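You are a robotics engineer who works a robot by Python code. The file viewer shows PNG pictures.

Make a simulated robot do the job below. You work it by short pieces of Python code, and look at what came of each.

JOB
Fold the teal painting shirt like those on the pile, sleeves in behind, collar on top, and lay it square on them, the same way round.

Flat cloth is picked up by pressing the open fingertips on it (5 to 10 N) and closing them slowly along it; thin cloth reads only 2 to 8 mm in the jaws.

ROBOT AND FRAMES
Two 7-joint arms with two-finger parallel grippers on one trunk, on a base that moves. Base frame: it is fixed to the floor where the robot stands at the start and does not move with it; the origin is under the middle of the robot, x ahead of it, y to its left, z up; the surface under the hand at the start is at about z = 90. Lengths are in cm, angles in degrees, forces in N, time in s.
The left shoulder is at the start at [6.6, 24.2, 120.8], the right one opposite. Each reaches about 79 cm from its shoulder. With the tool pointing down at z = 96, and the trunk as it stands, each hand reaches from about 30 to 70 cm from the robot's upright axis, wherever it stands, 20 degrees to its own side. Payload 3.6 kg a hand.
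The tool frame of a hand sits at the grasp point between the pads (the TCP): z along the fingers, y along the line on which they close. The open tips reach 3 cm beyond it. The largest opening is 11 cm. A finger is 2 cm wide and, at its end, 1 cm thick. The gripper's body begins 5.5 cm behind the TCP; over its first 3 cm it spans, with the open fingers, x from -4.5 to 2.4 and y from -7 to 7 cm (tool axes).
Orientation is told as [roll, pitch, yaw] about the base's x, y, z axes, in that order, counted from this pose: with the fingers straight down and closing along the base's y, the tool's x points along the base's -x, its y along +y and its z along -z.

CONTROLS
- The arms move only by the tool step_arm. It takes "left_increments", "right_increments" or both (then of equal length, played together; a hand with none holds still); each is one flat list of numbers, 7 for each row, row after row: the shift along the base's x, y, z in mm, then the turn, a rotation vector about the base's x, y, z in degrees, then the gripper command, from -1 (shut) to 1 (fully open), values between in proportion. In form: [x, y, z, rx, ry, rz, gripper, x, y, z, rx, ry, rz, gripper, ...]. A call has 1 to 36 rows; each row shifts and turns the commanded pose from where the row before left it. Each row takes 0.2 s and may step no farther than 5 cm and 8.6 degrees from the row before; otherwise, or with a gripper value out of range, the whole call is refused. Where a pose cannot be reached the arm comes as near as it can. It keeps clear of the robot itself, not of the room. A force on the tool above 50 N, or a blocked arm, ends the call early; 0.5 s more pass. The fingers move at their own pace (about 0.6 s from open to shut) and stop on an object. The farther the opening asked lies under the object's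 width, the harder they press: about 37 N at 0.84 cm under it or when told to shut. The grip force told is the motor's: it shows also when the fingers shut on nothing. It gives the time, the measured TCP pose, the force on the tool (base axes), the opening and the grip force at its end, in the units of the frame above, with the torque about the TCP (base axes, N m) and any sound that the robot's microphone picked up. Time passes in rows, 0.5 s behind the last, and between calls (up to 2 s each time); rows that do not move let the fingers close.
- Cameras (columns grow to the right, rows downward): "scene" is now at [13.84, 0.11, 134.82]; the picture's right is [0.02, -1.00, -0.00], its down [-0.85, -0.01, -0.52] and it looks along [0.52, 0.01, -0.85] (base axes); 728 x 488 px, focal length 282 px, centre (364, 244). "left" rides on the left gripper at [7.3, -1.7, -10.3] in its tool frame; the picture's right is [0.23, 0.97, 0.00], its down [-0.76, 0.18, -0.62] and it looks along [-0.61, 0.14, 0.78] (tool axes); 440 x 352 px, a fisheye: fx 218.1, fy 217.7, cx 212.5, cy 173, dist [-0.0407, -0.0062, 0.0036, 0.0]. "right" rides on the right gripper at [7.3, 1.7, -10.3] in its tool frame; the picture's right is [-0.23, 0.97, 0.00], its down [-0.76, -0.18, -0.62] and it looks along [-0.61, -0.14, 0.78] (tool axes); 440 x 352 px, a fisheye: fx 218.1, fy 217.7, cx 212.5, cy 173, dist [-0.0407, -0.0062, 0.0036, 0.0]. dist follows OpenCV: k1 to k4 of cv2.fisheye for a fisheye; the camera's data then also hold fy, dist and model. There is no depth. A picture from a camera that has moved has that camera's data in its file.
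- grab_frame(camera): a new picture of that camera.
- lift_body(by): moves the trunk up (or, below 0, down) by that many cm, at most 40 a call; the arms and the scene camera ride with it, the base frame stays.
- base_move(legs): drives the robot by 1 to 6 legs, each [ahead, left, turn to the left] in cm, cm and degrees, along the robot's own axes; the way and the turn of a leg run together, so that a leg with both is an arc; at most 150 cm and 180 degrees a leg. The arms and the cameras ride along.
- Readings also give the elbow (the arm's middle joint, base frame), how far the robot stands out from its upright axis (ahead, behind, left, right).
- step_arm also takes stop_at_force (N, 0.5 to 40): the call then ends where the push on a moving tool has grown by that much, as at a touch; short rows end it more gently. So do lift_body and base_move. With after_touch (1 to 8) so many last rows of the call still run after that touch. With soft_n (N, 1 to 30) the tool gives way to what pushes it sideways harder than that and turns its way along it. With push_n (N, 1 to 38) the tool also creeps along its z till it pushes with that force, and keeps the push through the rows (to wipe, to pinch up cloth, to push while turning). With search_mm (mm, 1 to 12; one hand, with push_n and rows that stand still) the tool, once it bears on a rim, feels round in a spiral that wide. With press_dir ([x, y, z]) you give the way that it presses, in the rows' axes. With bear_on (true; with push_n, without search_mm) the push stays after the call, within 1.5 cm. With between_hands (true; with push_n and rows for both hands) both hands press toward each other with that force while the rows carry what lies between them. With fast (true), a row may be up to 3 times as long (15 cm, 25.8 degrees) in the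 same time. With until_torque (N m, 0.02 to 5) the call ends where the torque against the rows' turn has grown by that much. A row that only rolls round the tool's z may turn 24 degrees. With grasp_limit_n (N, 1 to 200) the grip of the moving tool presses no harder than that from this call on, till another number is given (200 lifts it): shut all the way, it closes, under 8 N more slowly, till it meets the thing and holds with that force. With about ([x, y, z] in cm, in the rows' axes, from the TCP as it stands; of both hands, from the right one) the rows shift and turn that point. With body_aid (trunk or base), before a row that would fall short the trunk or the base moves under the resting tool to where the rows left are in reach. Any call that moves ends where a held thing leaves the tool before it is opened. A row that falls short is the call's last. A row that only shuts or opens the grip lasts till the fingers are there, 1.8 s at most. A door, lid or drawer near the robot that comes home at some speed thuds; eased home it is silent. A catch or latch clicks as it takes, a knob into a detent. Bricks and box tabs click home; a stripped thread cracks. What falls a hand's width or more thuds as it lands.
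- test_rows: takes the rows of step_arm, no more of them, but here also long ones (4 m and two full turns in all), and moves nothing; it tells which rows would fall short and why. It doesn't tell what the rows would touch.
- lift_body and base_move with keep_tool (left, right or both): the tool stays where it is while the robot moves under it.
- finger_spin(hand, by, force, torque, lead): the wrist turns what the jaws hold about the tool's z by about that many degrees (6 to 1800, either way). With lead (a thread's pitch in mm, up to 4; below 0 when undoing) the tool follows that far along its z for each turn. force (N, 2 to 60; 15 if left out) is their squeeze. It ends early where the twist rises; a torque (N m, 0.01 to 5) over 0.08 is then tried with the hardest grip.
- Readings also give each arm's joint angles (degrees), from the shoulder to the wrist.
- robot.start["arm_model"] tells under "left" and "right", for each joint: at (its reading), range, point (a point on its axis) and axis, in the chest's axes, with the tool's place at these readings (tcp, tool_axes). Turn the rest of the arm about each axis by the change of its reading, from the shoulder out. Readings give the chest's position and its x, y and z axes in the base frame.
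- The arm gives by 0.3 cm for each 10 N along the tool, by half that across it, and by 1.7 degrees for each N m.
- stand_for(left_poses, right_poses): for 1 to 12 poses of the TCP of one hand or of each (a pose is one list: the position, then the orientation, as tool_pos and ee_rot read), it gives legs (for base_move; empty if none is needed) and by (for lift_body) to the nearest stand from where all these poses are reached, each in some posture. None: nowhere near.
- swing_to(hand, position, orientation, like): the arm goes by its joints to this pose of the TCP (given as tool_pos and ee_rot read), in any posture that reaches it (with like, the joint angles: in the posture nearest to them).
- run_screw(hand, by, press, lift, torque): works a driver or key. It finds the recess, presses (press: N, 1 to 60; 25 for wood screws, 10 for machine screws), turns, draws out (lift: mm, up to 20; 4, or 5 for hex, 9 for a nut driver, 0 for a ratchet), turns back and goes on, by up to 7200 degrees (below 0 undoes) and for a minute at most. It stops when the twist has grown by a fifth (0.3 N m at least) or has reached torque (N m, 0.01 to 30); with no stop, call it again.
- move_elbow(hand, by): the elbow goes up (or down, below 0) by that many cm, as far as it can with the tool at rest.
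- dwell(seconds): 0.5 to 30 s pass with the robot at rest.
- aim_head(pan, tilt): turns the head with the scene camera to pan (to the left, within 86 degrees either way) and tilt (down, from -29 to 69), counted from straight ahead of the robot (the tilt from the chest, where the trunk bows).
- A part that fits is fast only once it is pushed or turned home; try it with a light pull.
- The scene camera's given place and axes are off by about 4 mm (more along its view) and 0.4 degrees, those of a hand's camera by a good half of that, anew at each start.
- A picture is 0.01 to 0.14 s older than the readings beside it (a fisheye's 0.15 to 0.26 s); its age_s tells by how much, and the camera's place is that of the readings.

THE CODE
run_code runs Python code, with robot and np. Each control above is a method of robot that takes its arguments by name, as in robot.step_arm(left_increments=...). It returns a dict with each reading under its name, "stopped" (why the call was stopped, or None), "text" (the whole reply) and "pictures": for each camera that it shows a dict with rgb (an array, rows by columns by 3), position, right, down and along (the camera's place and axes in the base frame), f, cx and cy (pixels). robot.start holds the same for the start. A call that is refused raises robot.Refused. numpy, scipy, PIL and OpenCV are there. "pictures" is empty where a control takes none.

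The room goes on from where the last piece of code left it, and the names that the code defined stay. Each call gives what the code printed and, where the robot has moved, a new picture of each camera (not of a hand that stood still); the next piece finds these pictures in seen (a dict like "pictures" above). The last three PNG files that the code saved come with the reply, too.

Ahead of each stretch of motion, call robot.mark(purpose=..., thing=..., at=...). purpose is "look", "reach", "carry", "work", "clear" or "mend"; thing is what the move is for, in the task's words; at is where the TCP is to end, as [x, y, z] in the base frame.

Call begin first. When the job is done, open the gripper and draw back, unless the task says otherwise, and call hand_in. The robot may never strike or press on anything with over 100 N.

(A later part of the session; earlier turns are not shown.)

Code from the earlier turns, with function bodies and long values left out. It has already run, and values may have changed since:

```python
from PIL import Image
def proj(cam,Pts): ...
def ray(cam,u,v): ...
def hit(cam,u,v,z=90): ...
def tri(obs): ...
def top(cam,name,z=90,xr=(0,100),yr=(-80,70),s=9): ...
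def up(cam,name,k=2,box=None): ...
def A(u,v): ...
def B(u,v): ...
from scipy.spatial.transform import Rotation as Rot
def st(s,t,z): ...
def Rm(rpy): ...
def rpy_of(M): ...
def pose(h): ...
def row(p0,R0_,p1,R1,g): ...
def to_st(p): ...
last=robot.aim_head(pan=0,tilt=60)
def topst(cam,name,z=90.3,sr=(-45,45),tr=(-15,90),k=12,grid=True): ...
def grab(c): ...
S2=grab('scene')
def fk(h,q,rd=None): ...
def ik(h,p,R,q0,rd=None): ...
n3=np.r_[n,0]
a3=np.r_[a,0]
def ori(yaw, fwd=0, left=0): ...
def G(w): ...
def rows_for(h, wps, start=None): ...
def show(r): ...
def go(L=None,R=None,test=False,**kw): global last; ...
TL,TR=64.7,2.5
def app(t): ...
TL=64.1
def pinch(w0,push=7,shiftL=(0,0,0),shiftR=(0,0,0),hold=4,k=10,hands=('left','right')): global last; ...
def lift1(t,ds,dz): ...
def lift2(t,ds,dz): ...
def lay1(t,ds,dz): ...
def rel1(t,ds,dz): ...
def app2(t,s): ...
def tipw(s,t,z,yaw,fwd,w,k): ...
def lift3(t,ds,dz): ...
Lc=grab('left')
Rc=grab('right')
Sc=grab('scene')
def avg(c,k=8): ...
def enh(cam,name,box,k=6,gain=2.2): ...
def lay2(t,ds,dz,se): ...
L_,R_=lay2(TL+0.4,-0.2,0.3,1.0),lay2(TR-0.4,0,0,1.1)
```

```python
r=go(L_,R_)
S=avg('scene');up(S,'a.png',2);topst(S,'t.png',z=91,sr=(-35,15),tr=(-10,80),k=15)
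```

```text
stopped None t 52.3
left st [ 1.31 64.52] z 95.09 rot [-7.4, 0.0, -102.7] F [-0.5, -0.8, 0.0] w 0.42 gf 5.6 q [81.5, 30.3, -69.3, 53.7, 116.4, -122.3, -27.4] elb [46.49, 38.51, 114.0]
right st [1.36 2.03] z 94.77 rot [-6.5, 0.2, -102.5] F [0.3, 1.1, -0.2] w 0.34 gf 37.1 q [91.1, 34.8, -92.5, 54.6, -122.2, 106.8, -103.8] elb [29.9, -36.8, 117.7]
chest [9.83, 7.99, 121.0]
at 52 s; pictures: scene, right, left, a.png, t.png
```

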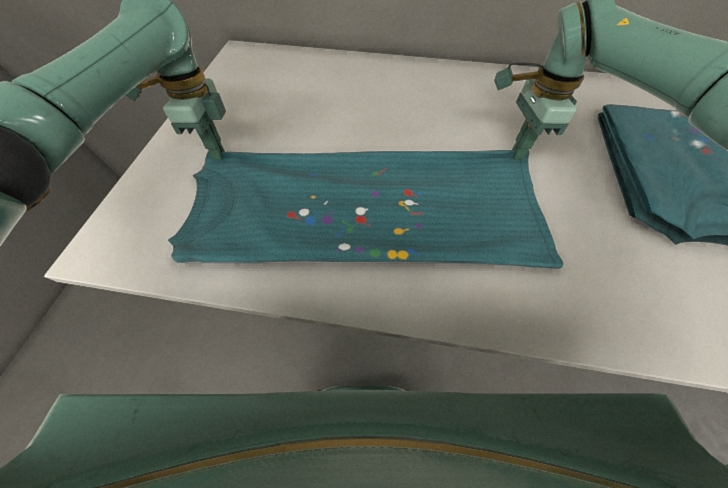

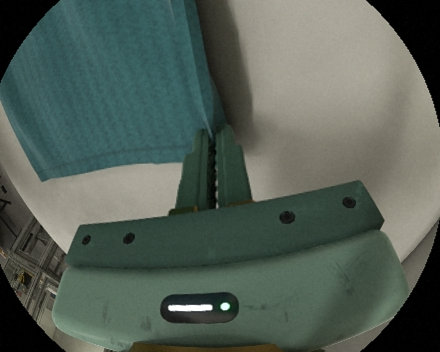

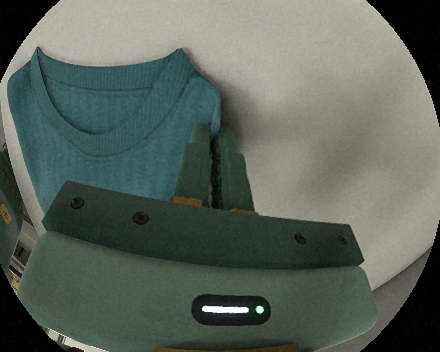

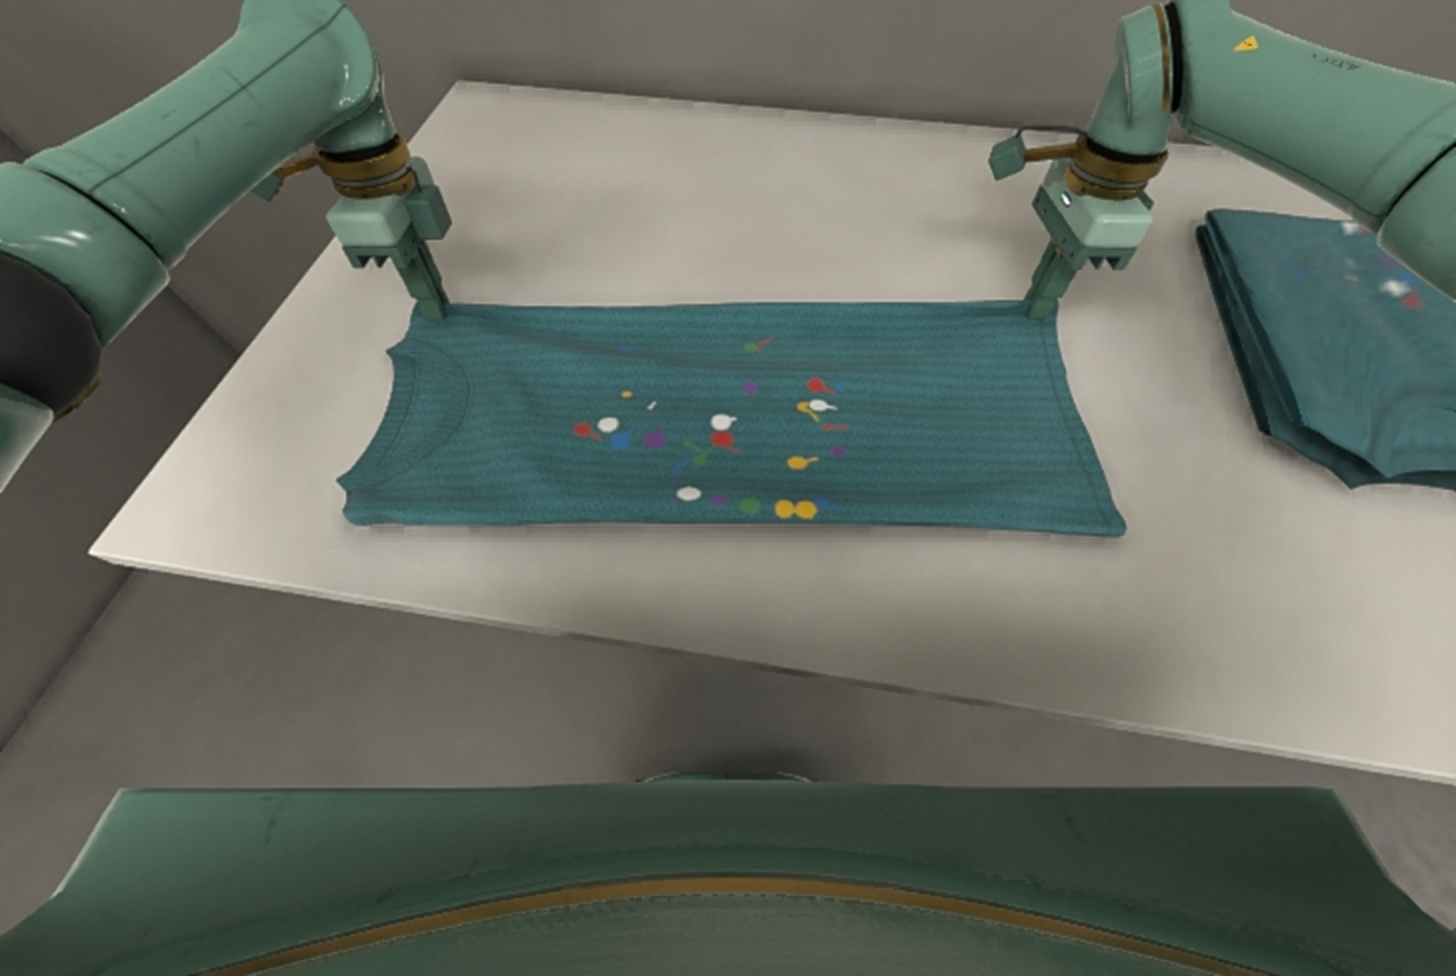

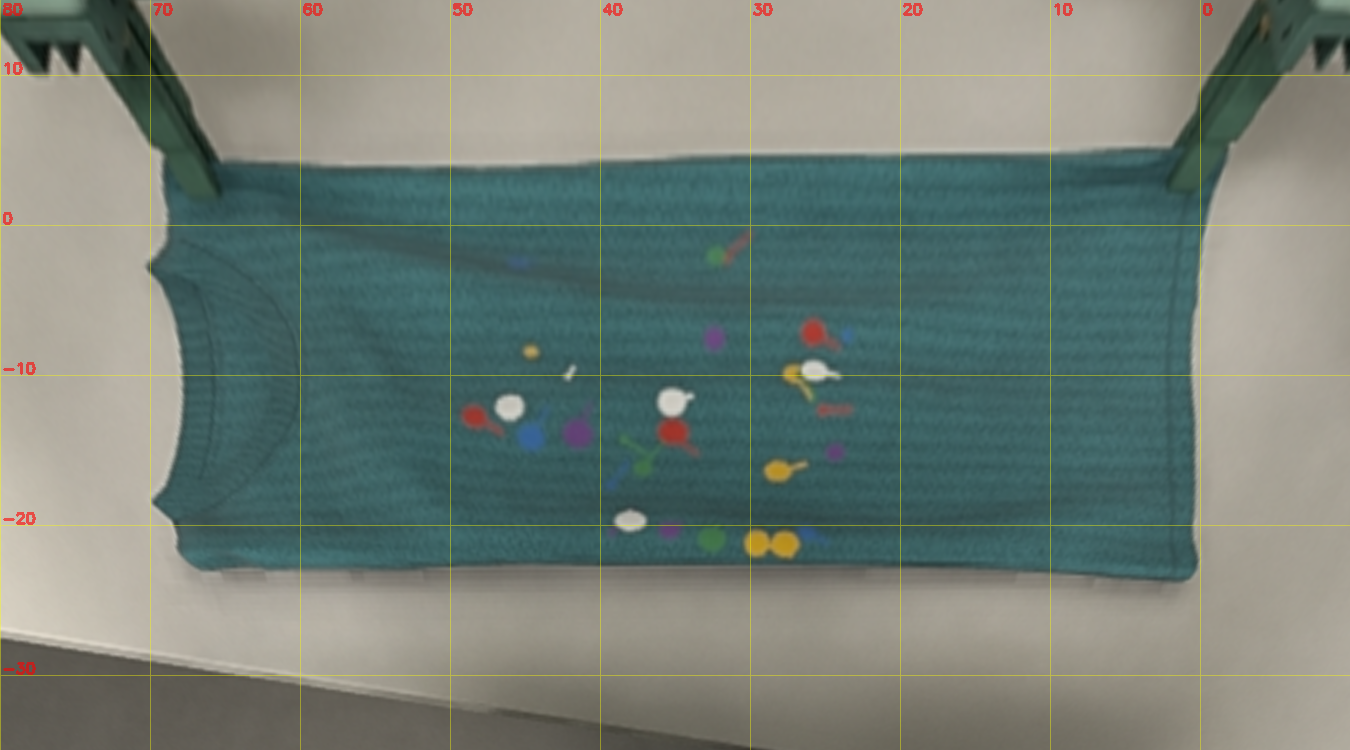

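```python
robot.mark(purpose='clear',thing='teal painting shirt',at=st(2,TL,100))
def rel2(t,s,dz): return [(st(s+0.9,t,94.7+dz),ori(-90,-5),3,3),(st(s+0.9,t,100+dz),ori(-90,0),3.5,3)]
r=go(rel2(TL,1.3,0.3),rel2(TR,1.4,0))
S=avg('scene');up(S,'a.png',2);topst(S,'t.png',z=91,sr=(-35,15),tr=(-10,80),k=15)
```

```text
stopped None t 54.4
left st [ 2.24 64.14] z 100.27 rot [0.2, 0.3, -102.3] F [-0.1, 0.3, 0.1] w 3.61 gf 0.0 q [84.8, 34.3, -68.0, 63.5, 115.5, -121.7, -22.4] elb [46.29, 40.6, 115.9]
right st [2.36 2.55] z 100.01 rot [-0.7, -0.2, -102.4] F [0.0, 0.4, -0.3] w 3.34 gf 0.1 q [96.4, 37.7, -91.8, 61.8, -123.6, 107.0, -99.8] elb [29.01, -37.99, 120.29]
chest [9.86, 7.98, 120.99]
at 54 s; pictures: scene, right, left, a.png, t.png
```

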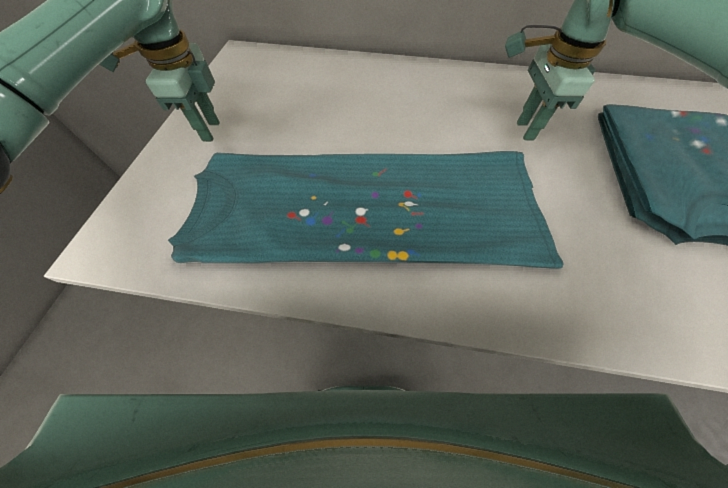

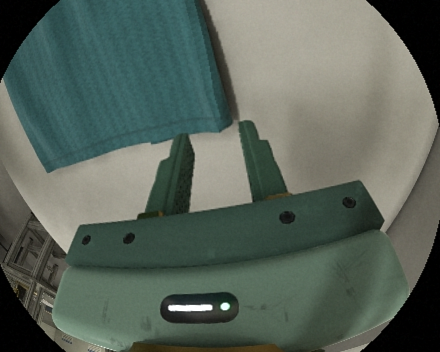

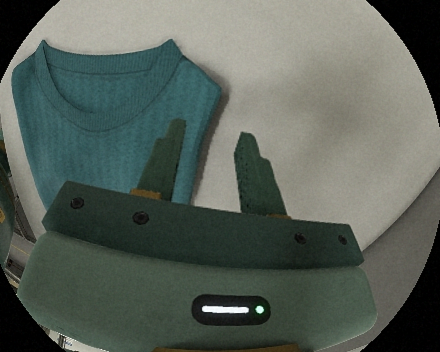

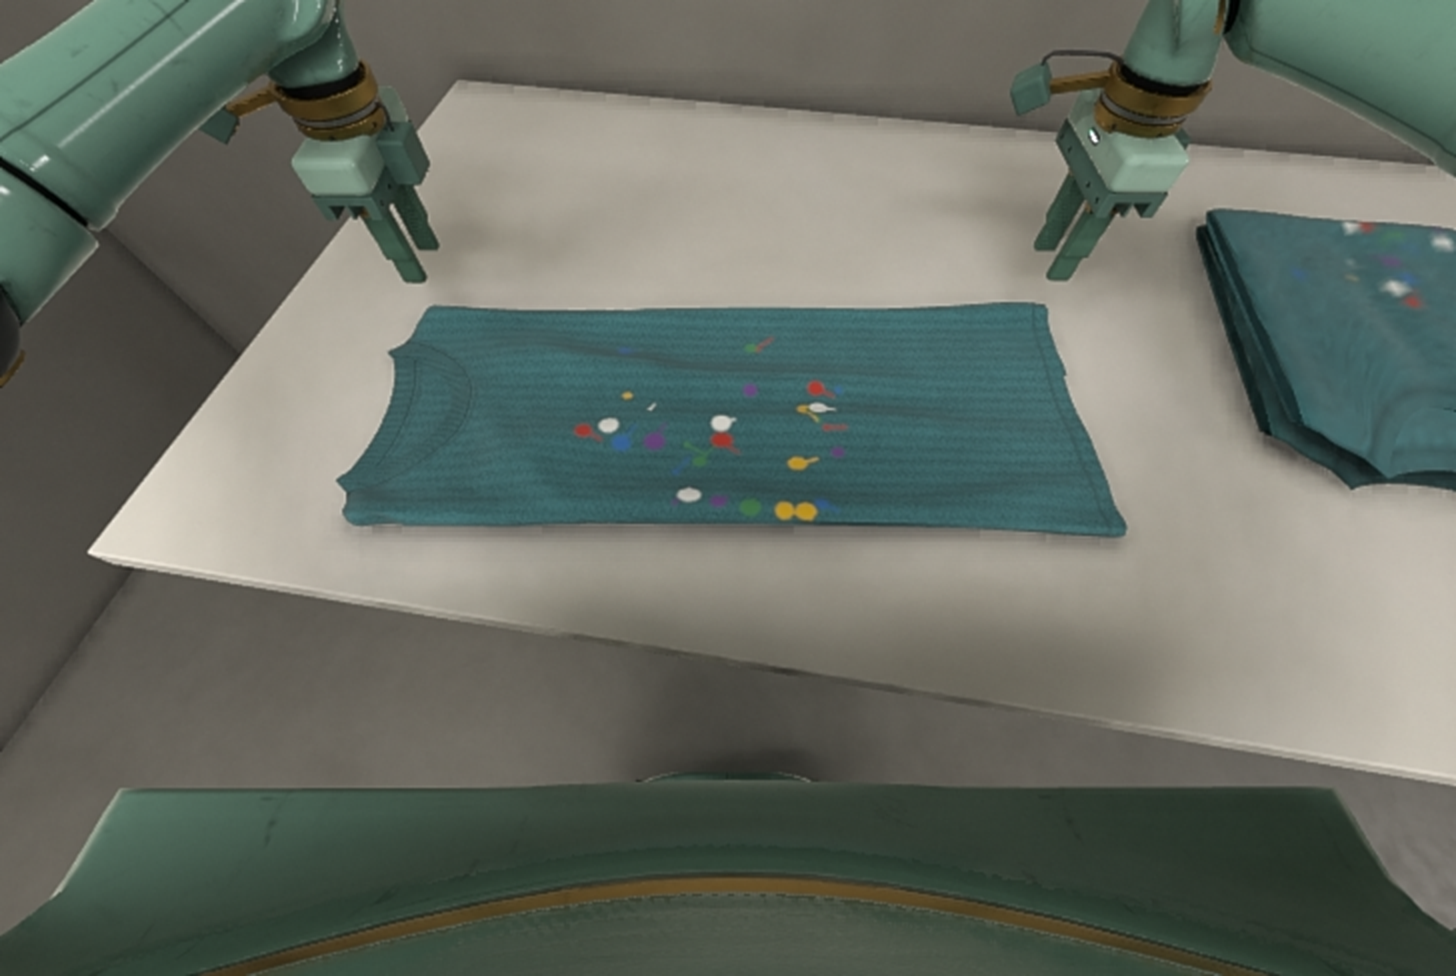

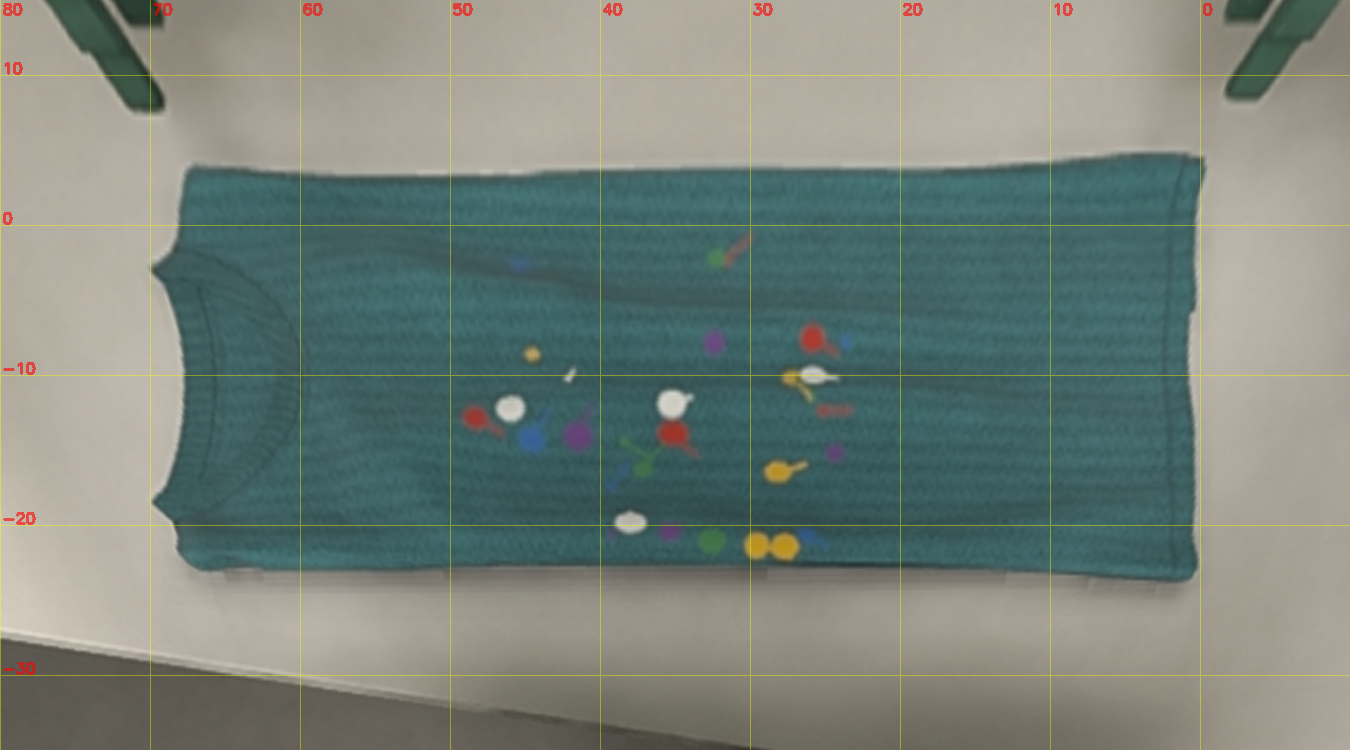

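```python
# Lc is the left picture from the top of the second lift
print(to_st(Lc['position']),Lc['position'][2])
for u,v in [(300,130),(325,165),(320,260),(312,330),(295,380),(262,398),(245,425),(215,458),(172,485),(186,540),(140,455)]:
    d=ray(Lc,u/3,v/3);c=Lc['position']
    lam=(34-to_st(c)[1])/(d@a3);p_=c+lam*d
    print(u,v,'s %.1f z %.1f  ahead of axis %.1f'%(to_st(p_)[0],p_[2],to_st(p_)[0]-to_st([5.21,9.01])[0]))
print(to_st([5.21,9.01]))
up(S2,'a.png',7,(585,90,728,255))
up(Rc,'b.png',8,(235,125,345,210))
```

```text
[-26.29  71.69] 126.38
300 130 s -85.0 z -221.4  ahead of axis -26.7
325 165 s -54.4 z -101.5  ahead of axis 3.9
320 260 s -40.4 z 8.8  ahead of axis 17.9
312 330 s -37.4 z 41.1  ahead of axis 20.9
295 380 s -37.7 z 55.9  ahead of axis 20.6
262 398 s -41.3 z 60.0  ahead of axis 17.0
245 425 s -42.3 z 65.7  ahead of axis 16.0
215 458 s -44.5 z 71.7  ahead of axis 13.8
172 485 s -48.4 z 76.0  ahead of axis 9.9
186 540 s -44.9 z 83.9  ahead of axis 13.4
140 455 s -54.0 z 70.6  ahead of axis 4.3
[-58.28  34.25]
at 54 s; pictures: a.png, b.png
```

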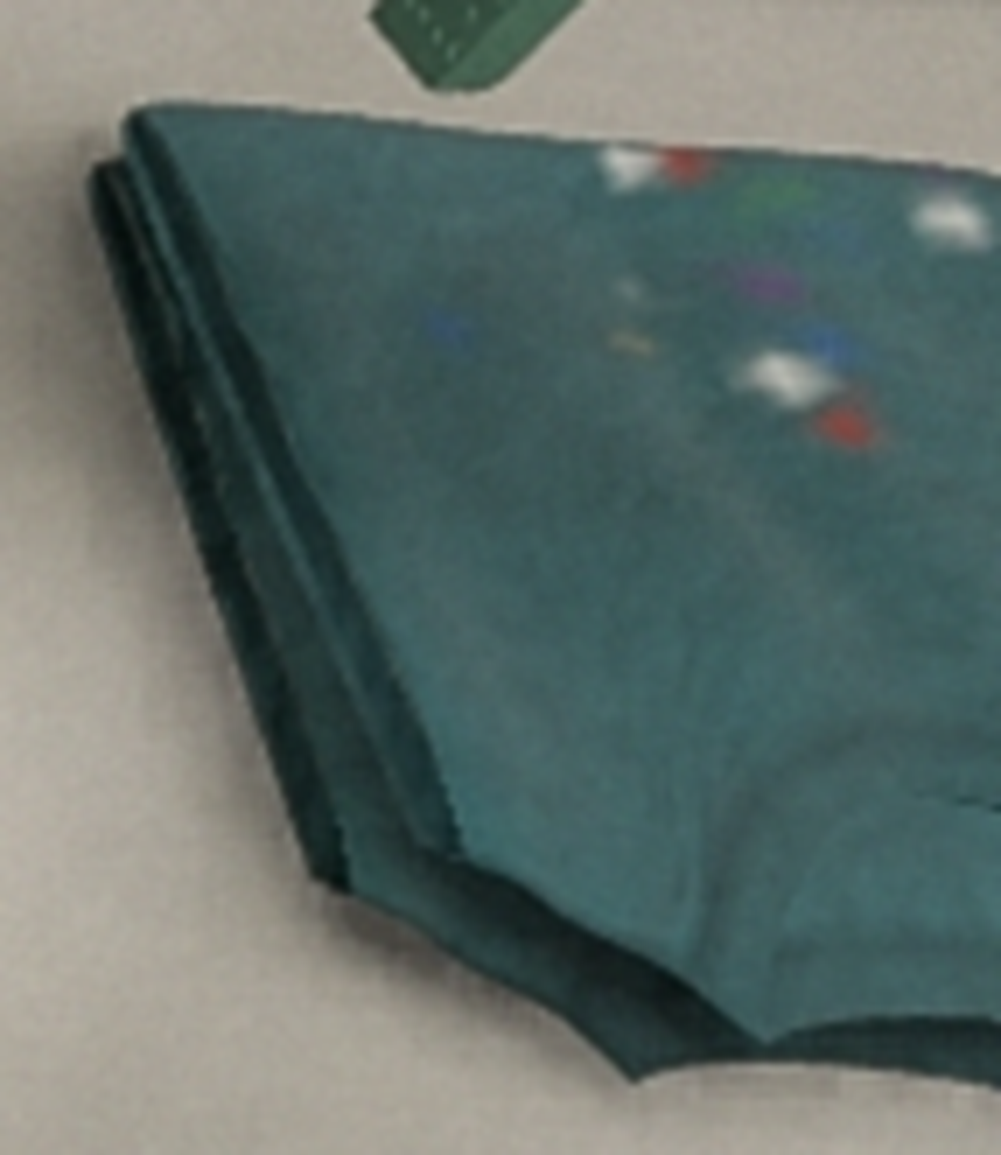

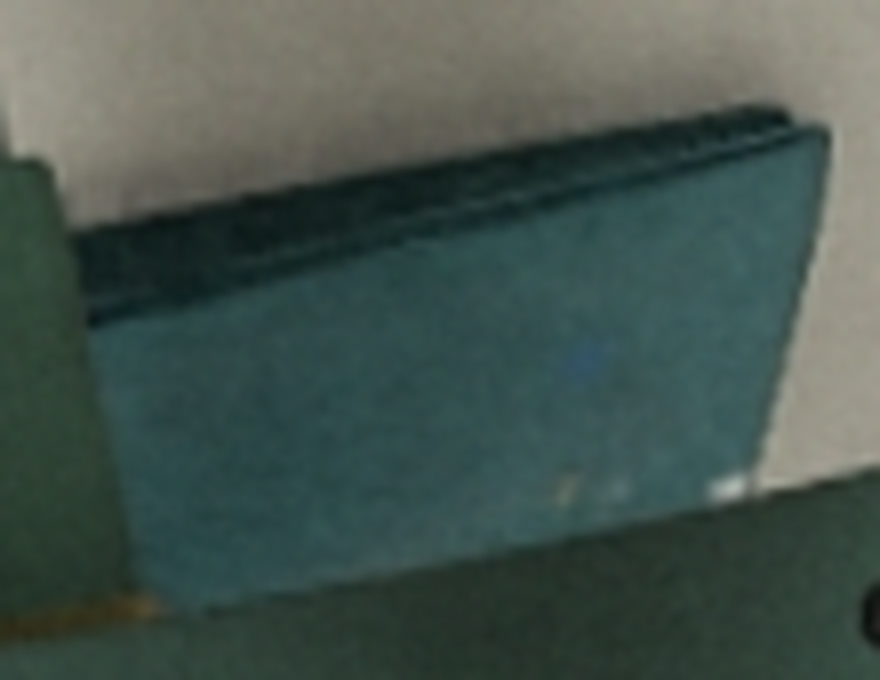

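```python
def C(u,v):return (S2,585+u/7-0.5,90+v/7-0.5)
def D(u,v):return (Rc,235+u/8-0.5,125+v/8-0.5)
pp={'neckL':(A(715,725),B(437,143),C(765,1045)),'neckR':(A(1068,612),B(132,200)),'shL':(A(470,660),B(597,270),C(462,855)),'shR':(A(1142,485),B(33,340)),
'white':(A(550,262),B(368,845),C(785,378)),'red':(A(597,281),B(335,795),C(845,425)),'white2':(A(602,132),B(298,988),C(950,220)),'blue':(A(340,293),B(565,888),C(447,325),D(585,362)),
'yel':(A(458,266),B(450,880),C(632,342),D(565,490)),'white3':(A(410,152),B(463,1055),C(628,168),D(728,488)),
'farL':(A(92,205),C(135,112),D(828,130)),'farL2':(A(95,245),C(95,175),D(782,108)),
'neckL2':(A(667,775),B(502,103),C(637,1082)),'shL2':(A(425,712),B(680,265),C(320,882))}
PP={}
for k,o in pp.items():
    p_,e=tri(list(o));PP[k]=p_;print(k,p_,np.round(e,2))
for k,uv in {'farL':(92,205),'farR':(635,100),'shL':(470,660),'shR':(1142,485),'neckL':(715,725),'neckR':(1068,612)}.items():
    print(k,[hit(*A(*uv),z=z) for z in (94,95,96)])
```

```text
neckL [ 31.43 -55.04  92.74] [0.11 0.21 0.11]
neckR [ 26.57 -67.88  93.48] [0.16 0.16]
shL [ 37.1  -49.38  94.85] [0.09 0.23 0.19]
shR [ 27.9  -74.79  94.7 ] [0.11 0.11]
white [ 49.58 -69.7   95.55] [0.19 0.19 0.28]
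red [ 47.46 -69.7   95.63] [0.25 0.19 0.32]
white2 [ 53.4  -77.76  96.74] [0.34 0.26 0.4 ]
blue [ 53.01 -61.06  95.98] [0.15 0.28 0.5  0.17]
yel [ 51.7  -66.55  95.56] [0.25 0.2  0.41 0.16]
white3 [ 57.95 -71.11  96.29] [0.27 0.28 0.44 0.23]
farL [ 64.56 -59.31  95.34] [0.18 0.39 0.48]
farL2 [ 64.37 -59.47  93.33] [0.34 0.42 0.5 ]
neckL2 [ 31.56 -53.29  91.39] [0.12 0.05 0.08]
shL2 [ 38.36 -49.36  91.71] [0.11 0.22 0.32]
farL [array([ 66.52, -61.3 ,  94.  ]), array([ 65.27, -59.99,  95.  ]), array([ 64.02, -58.67,  96.  ])]
farR [array([ 57.29, -87.26,  94.  ]), array([ 56.25, -85.34,  95.  ]), array([ 55.22, -83.41,  96.  ])]
shL [array([ 37.69, -50.29,  94.  ]), array([ 37.12, -49.24,  95.  ]), array([ 36.54, -48.18,  96.  ])]
shR [array([ 28.16, -76.17,  94.  ]), array([ 27.81, -74.51,  95.  ]), array([ 27.46, -72.85,  96.  ])]
neckL [array([ 30.84, -53.72,  94.  ]), array([ 30.43, -52.58,  95.  ]), array([ 30.01, -51.45,  96.  ])]
neckR [array([ 26.42, -67.41,  94.  ]), array([ 26.11, -65.96,  95.  ]), array([ 25.8, -64.5,  96. ])]
at 54 s; pictures: none, as the robot has not moved
```

```python
for uv in [(35/3,750/3),(135/3,735/3)]: print('frame foot',hit(Rc,*uv,z=0))
TM=34.5;SF,SN=0.3,-20.3
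def pair(sc,tc,ztip,rot,lean,w,k,half=10.3):
    # fold line centre (sc,tc); rot: turn of the line from the shirt's frame; lean: fingers toward the hem side
    Rz=Rot.from_euler('z',rot,degrees=True).as_matrix()
    R_=Rz@ori(-180,0,-lean);c=np.array(st(sc,tc,ztip));u=Rz@n3
    return (c+half*u-3*R_[:,2],R_,w,k),(c-half*u-3*R_[:,2],R_,w,k)
def both(l): return [x[0] for x in l],[x[1] for x in l]
W=[pair(-10,TM,96,0,0,6,1),pair(-10,TM,90.7,0,0,6,1),pair(-11,TM+2,102,0,5,0,1),pair(-13,TM+3,115,0,10,0,1),pair(-15,TM+3,127,0,15,0,1),pair(-15,TM+2,130,30,20,0,1),pair(-14,TM+1,131,60,30,0,1),pair(-13,TM,132,90,40,0,1)]
L_,R_=both(W);go(L_,R_,test=True)
for h,wp in(('left',L_),('right',R_)):
    q=np.array(last[h+'_joint angles'])
    for p_,RR,_,_ in wp:
        q,e=ik(h,np.array(p_),RR,q);print(h,q.round(0),round(e,2),fk(h,q)[2][3].round(0))
# lay-down, as seen from the stand before the pile (axis at s=-58.3)
for lean in (30,35,40,45):
    W2=W+[pair(-58.3+58,TM,116,90,lean,0,1),pair(-58.3+75.6,TM,98,90,lean,0,1),pair(-58.3+78,TM,99,90,lean,3,1)]
    print(lean);go(*both(W2),test=True)
```

```text
frame foot [-198.7   -71.82    0.  ]
frame foot [-143.67  -93.12    0.  ]
every row is in reach
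left [  85.   -4.  -68.   47.  107. -121.  -92.] 0.01 [ 46.  20. 115.]
left [  80.   -5.  -69.   44.  100. -113.  -98.] 0.0 [ 45.  20. 113.]
left [  90.    5.  -69.   60.  120. -124.  -85.] 0.0 [ 47.  25. 118.]
left [ 105.    9.  -69.   63.  141. -132.  -76.] 0.0 [ 47.  27. 126.]
left [ 119.    7.  -70.   52.  159. -140.  -73.] 0.0 [ 45.  26. 133.]
left [ 124.   21.  -74.   70.  153. -127.  -47.] 0.0 [ 45.  34. 135.]
left [ 129.   33.  -77.   94.  140. -114.  -16.] 0.0 [ 43.  41. 136.]
left [ 146.   31.  -89.  109.  135. -113.   24.] 0.0 [ 38.  41. 142.]
right [  74.   11.  -71.  109. -164.  142.   36.] 0.0 [ 34. -25. 109.]
right [  69.   12.  -75.  107. -164.  133.   39.] 0.0 [ 33. -26. 106.]
right [  87.    4.  -74.  104. -155.  147.   39.] 0.0 [ 37. -22. 116.]
right [ 109.   -2.  -72.   95. -144.  159.   32.] 0.0 [ 37. -19. 128.]
right [ 135.   -4.  -79.   78. -128.  164.   16.] 0.0 [ 31. -16. 140.]
right [ 144.    6.  -85.   88. -122.  157.  -13.] 0.0 [ 27. -21. 144.]
right [ 146.   17.  -86.  100. -125.  144.  -35.] 0.0 [ 25. -26. 144.]
right [ 139.   30.  -81.  109. -128.  123.  -54.] 0.0 [ 24. -33. 140.]
30
left hand would fall short: row 11 (row 11: the arm is stretched; short by 1.8 cm and 0.0 degrees; the last pose is in reach with the trunk moved by -5.0 cm; with body_aid the robot looks for a place from which the rows are in reach)
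right hand would fall short: row 11 (row 11: the arm is stretched; short by 1.6 cm and 0.0 degrees; the last pose is in reach with the trunk moved by -5.0 cm; with body_aid the robot looks for a place from which the rows are in reach)
35
every row is in reach
40
every row is in reach
45
every row is in reach
at 54 s; pictures: scene
```

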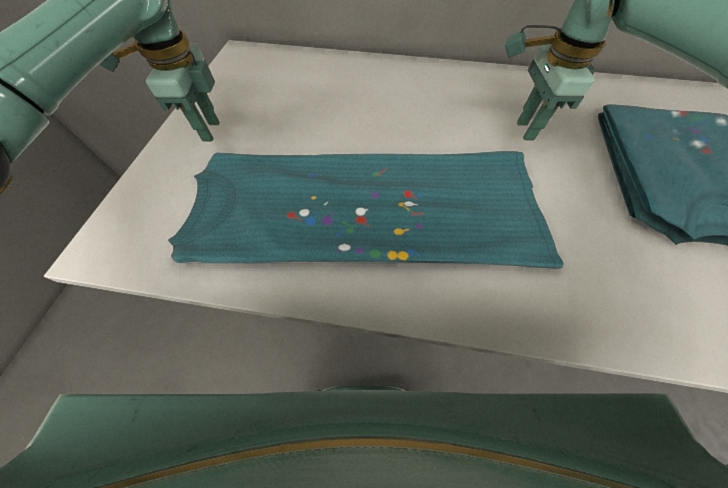

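```python
robot.mark(purpose='reach',thing='teal painting shirt',at=st(0,TM,93.5))
L_=[(st(1,47,100),ori(-135),5,7),(st(0,TM-0.3,97.5),ori(-180),6,7),(st(0,TM-0.3,95.6),ori(-180),6,2)]
R_=[(st(-14,19,100),ori(-135),5,7),(st(-20.2,TM,97.5),ori(-180),6,7),(st(-20.2,TM,95.4),ori(-180),6,2)]
go(L_,R_,test=True)
r=go(L_,R_)
Lh=avg('left',4);Rh=avg('right',4)
topst(Lh,'a.png',z=91.1,sr=(-28,8),tr=(15,55),k=22)
topst(Rh,'b.png',z=91.1,sr=(-28,8),tr=(15,55),k=22)
```

```text
every row is in reach
stopped None t 58.0
left st [-0.   34.25] z 95.56 rot [-0.1, -0.6, 167.5] F [-0.4, 0.3, 0.0] w 6.0 gf 0.0 q [80.6, -5.4, -65.2, 45.8, 100.2, -119.0, -94.1] elb [44.8, 19.52, 113.11]
right st [-20.27  34.48] z 95.42 rot [0.3, -0.1, 167.7] F [-0.2, 0.0, -0.2] w 6.04 gf 0.0 q [80.6, 13.5, -84.6, 107.7, -145.3, 119.0, 52.4] elb [34.81, -26.71, 112.1]
chest [9.84, 7.99, 120.97]
at 58 s; pictures: scene, right, left, a.png, b.png
```

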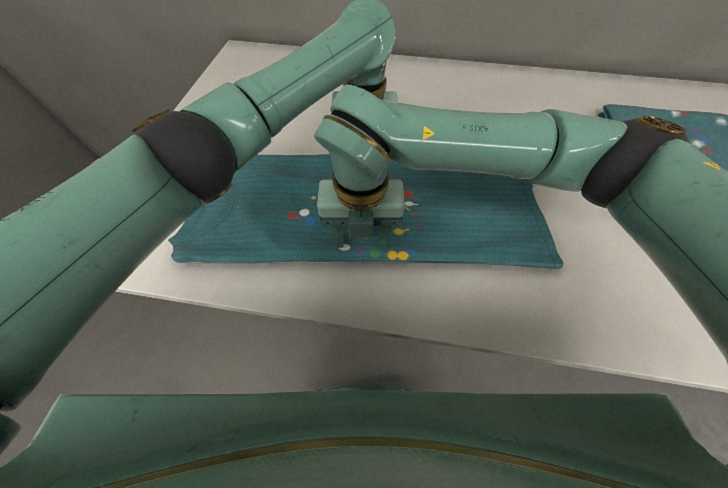

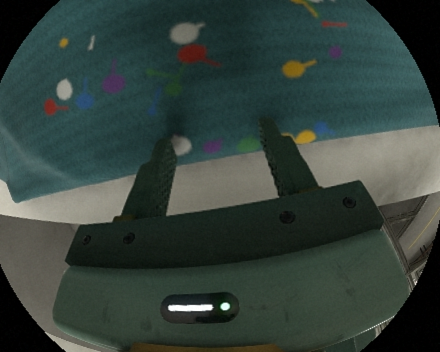

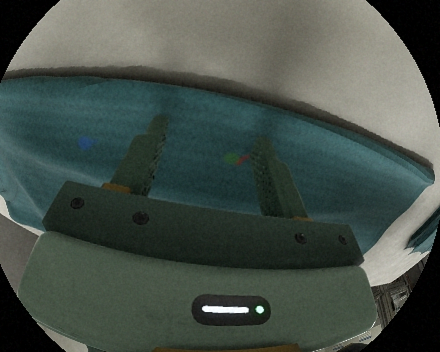

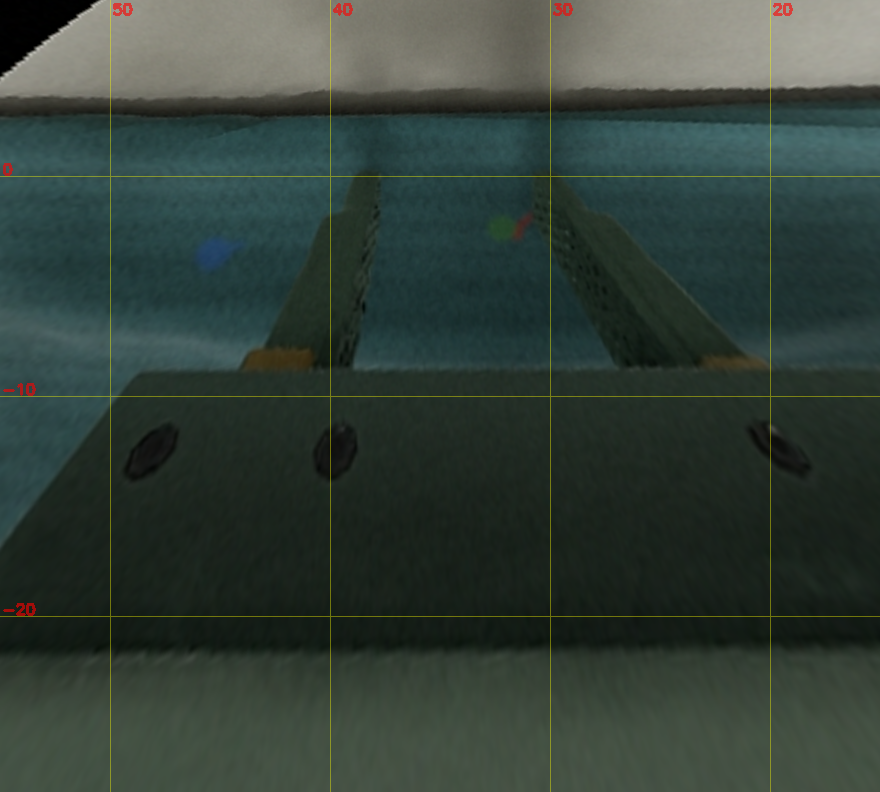

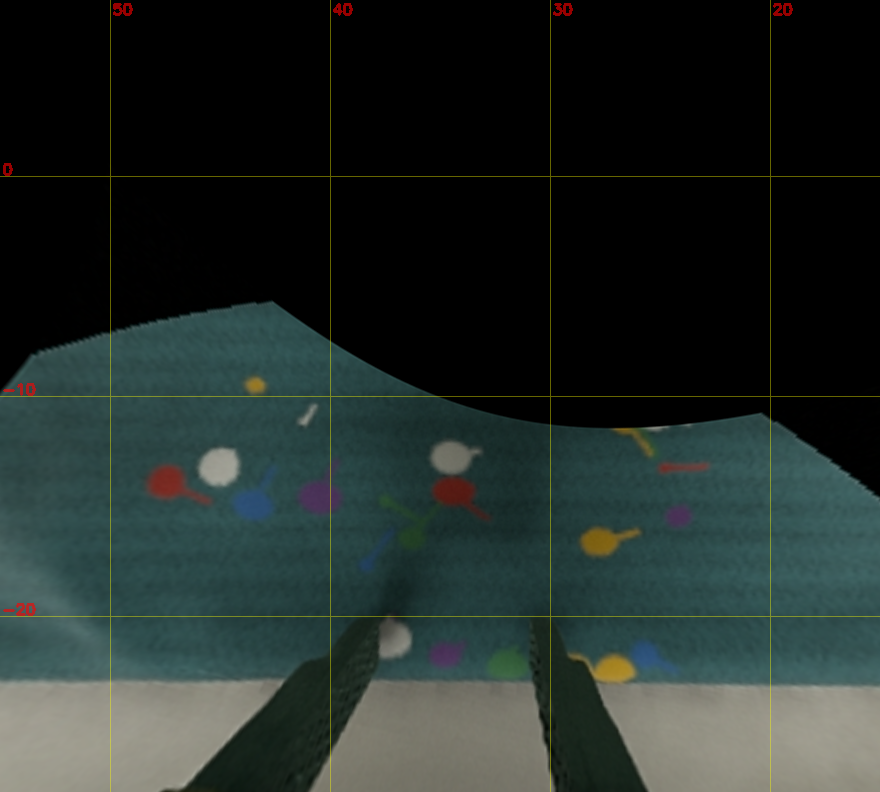

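```python
r=go([(st(0.3,34.5,94.4),ori(-180),6,2)],[(st(-20.5,34.2,94.1),ori(-180),6,2)])
r=pinch(6,push=8,hold=4,k=12)
up(grab('left'),'a.png',2);up(grab('right'),'b.png',2);up(grab('scene'),'c.png',3,(150,120,580,300))
```

```text
stopped None t 58.7
left st [ 0.27 34.42] z 94.44 rot [0.1, 0.2, 167.5] F [-0.4, 0.1, -0.1] w 6.0 gf 0.0 q [79.5, -5.1, -65.4, 45.6, 97.8, -116.4, -96.0] elb [44.68, 19.69, 112.5]
right st [-20.49  34.17] z 94.13 rot [0.3, -0.1, 167.7] F [0.1, 0.1, -0.1] w 6.04 gf 0.1 q [79.2, 14.2, -85.4, 108.0, -146.3, 117.7, 52.9] elb [34.51, -26.91, 111.29]
chest [9.83, 7.96, 120.97]
stopped None t 67.5
left st [ 0.25 34.45] z 93.64 rot [0.1, 0.4, 167.5] F [-0.3, 1.1, 7.9] w 0.72 gf 12.7 q [78.8, -5.6, -65.5, 44.4, 96.2, -114.7, -97.6] elb [44.49, 19.39, 112.1]
right st [-20.52  34.25] z 93.21 rot [-0.3, 0.0, 167.7] F [-0.3, 1.1, 8.0] w 0.8 gf 14.4 q [77.9, 14.5, -85.8, 107.6, -146.8, 116.1, 53.1] elb [34.17, -27.01, 110.73]
chest [9.75, 8.03, 121.0]
t: 67.5
left_tool_pos: [62.41, -3.39, 93.64]
left_ee_rot: [0.1, 0.4, 167.5]
left_force: [-0.3, 1.1, 7.9]
left_mean force: [-0.17, 0.79, 7.27]
left_ft_torque: [0.02, 0.03, 0.01]
left_gripper_width: 0.72
left_grip_force: 12.7
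left_joint angles: [78.8, -5.6, -65.5, 44.4, 96.2, -114.7, -97.6]
left_elbow: [44.49, 19.39, 112.1]
right_tool_pos: [42.08, 0.89, 93.21]
right_ee_rot: [-0.3, 0.0, 167.7]
right_
at 68 s; pictures: scene, right, left, a.png, b.png, c.png
```

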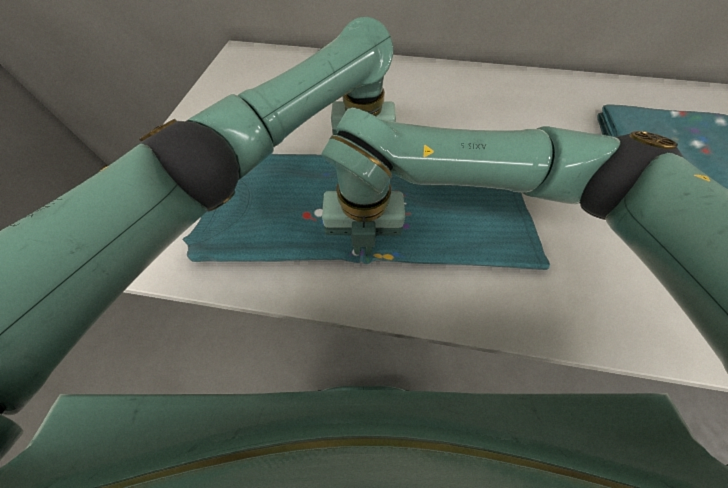

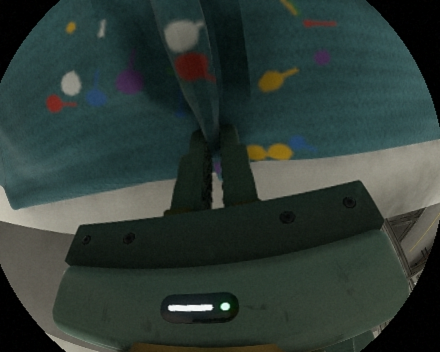

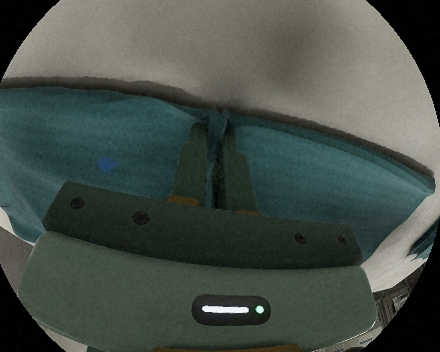

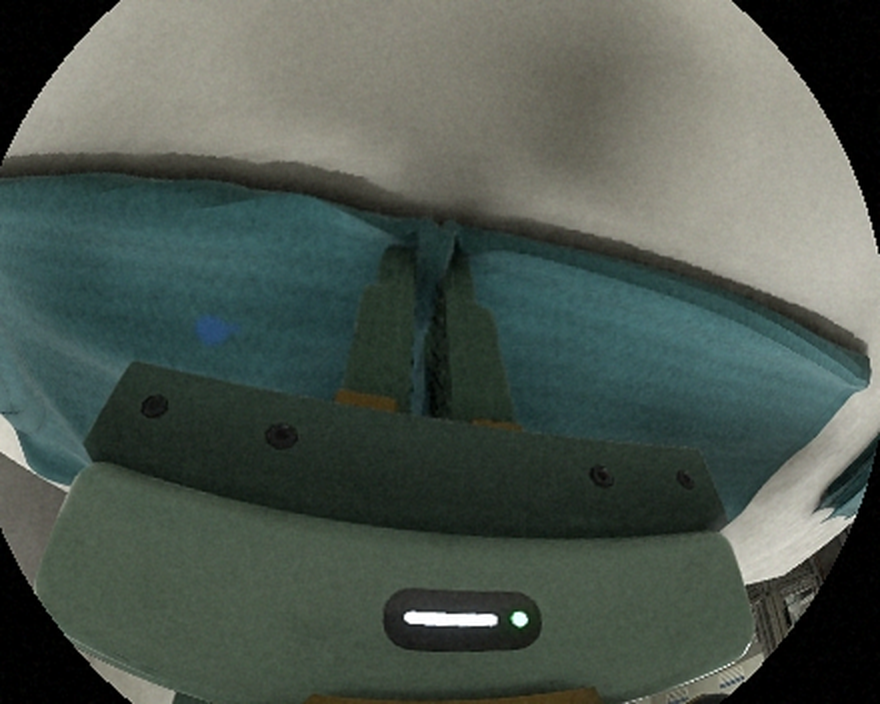

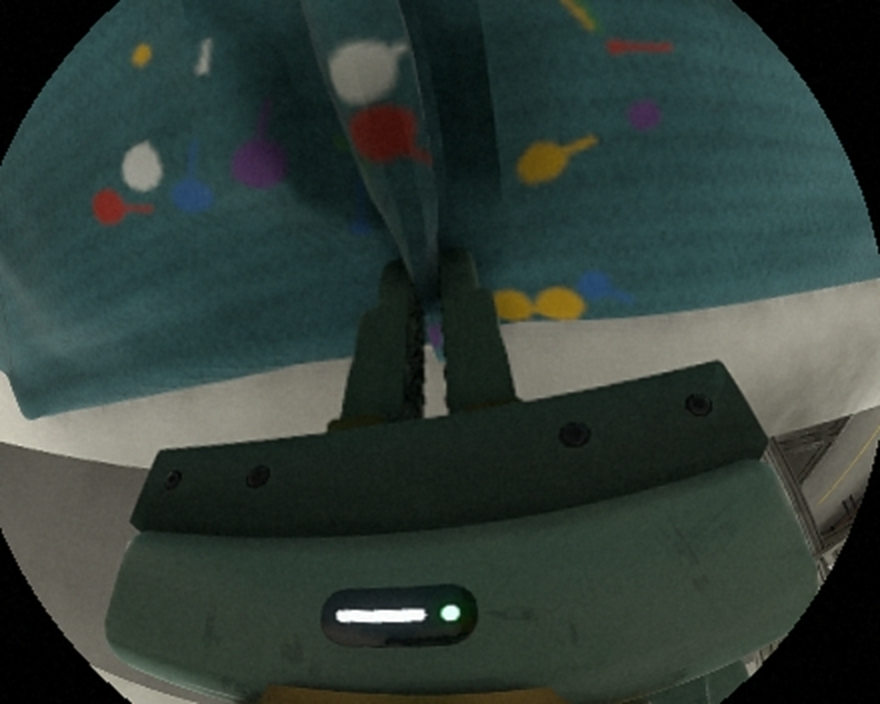

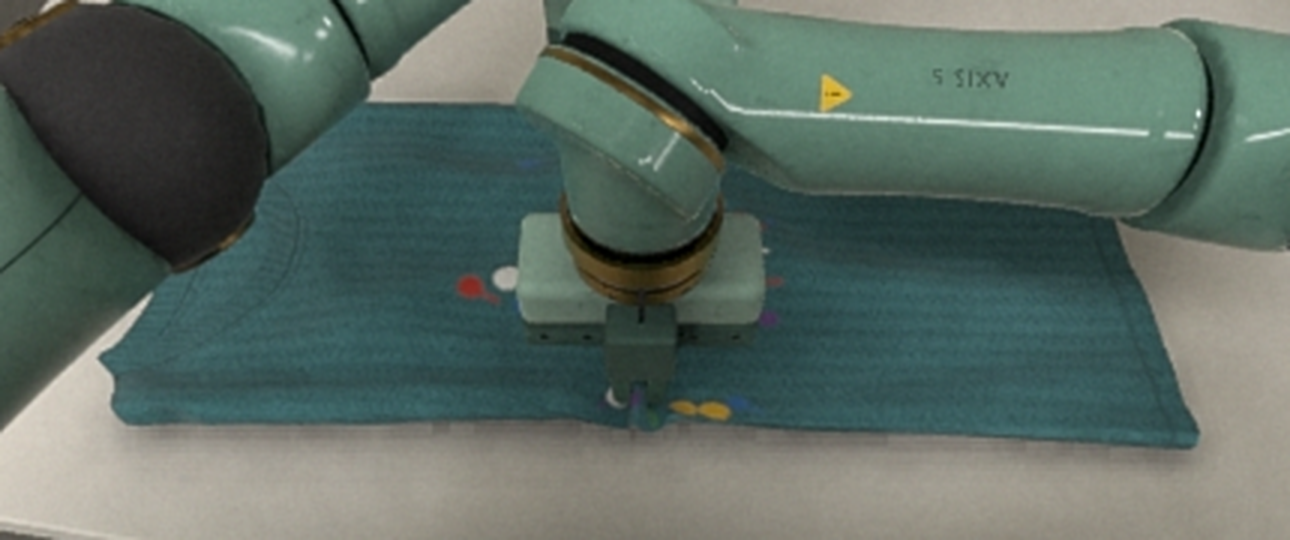

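```python
robot.mark(purpose='carry',thing='teal painting shirt',at=st(-13,TM+3,130))
def dz(wps,d): return [(p_+np.array([0,0,d]),RR,w,k) for p_,RR,w,k in wps]
HALF=10.5
L_,R_=both([pair(-10.1,34.35,92,0,0,0,2,HALF),pair(-11,TM+2,105,0,5,0,9,HALF)])
r=go(dz(L_,0.3),R_)
up(grab('left'),'a.png',2);up(grab('right'),'b.png',2);up(grab('scene'),'c.png',3,(150,120,580,300))
```

```text
stopped None t 70.2
left st [-0.48 36.8 ] z 107.87 rot [5.3, -0.1, 167.6] F [-0.8, 0.1, 0.0] w 0.72 gf 12.7 q [90.0, 2.9, -61.0, 58.2, 120.9, -133.9, -80.1] elb [47.09, 23.69, 118.19]
right st [-21.5   36.71] z 107.58 rot [5.1, 0.3, 167.6] F [0.5, 0.1, -0.8] w 0.76 gf 13.0 q [99.9, 6.2, -81.8, 104.1, -131.2, 128.8, 52.6] elb [37.09, -23.1, 122.59]
chest [9.85, 7.99, 121.0]
at 71 s; pictures: scene, right, left, a.png, b.png, c.png
```

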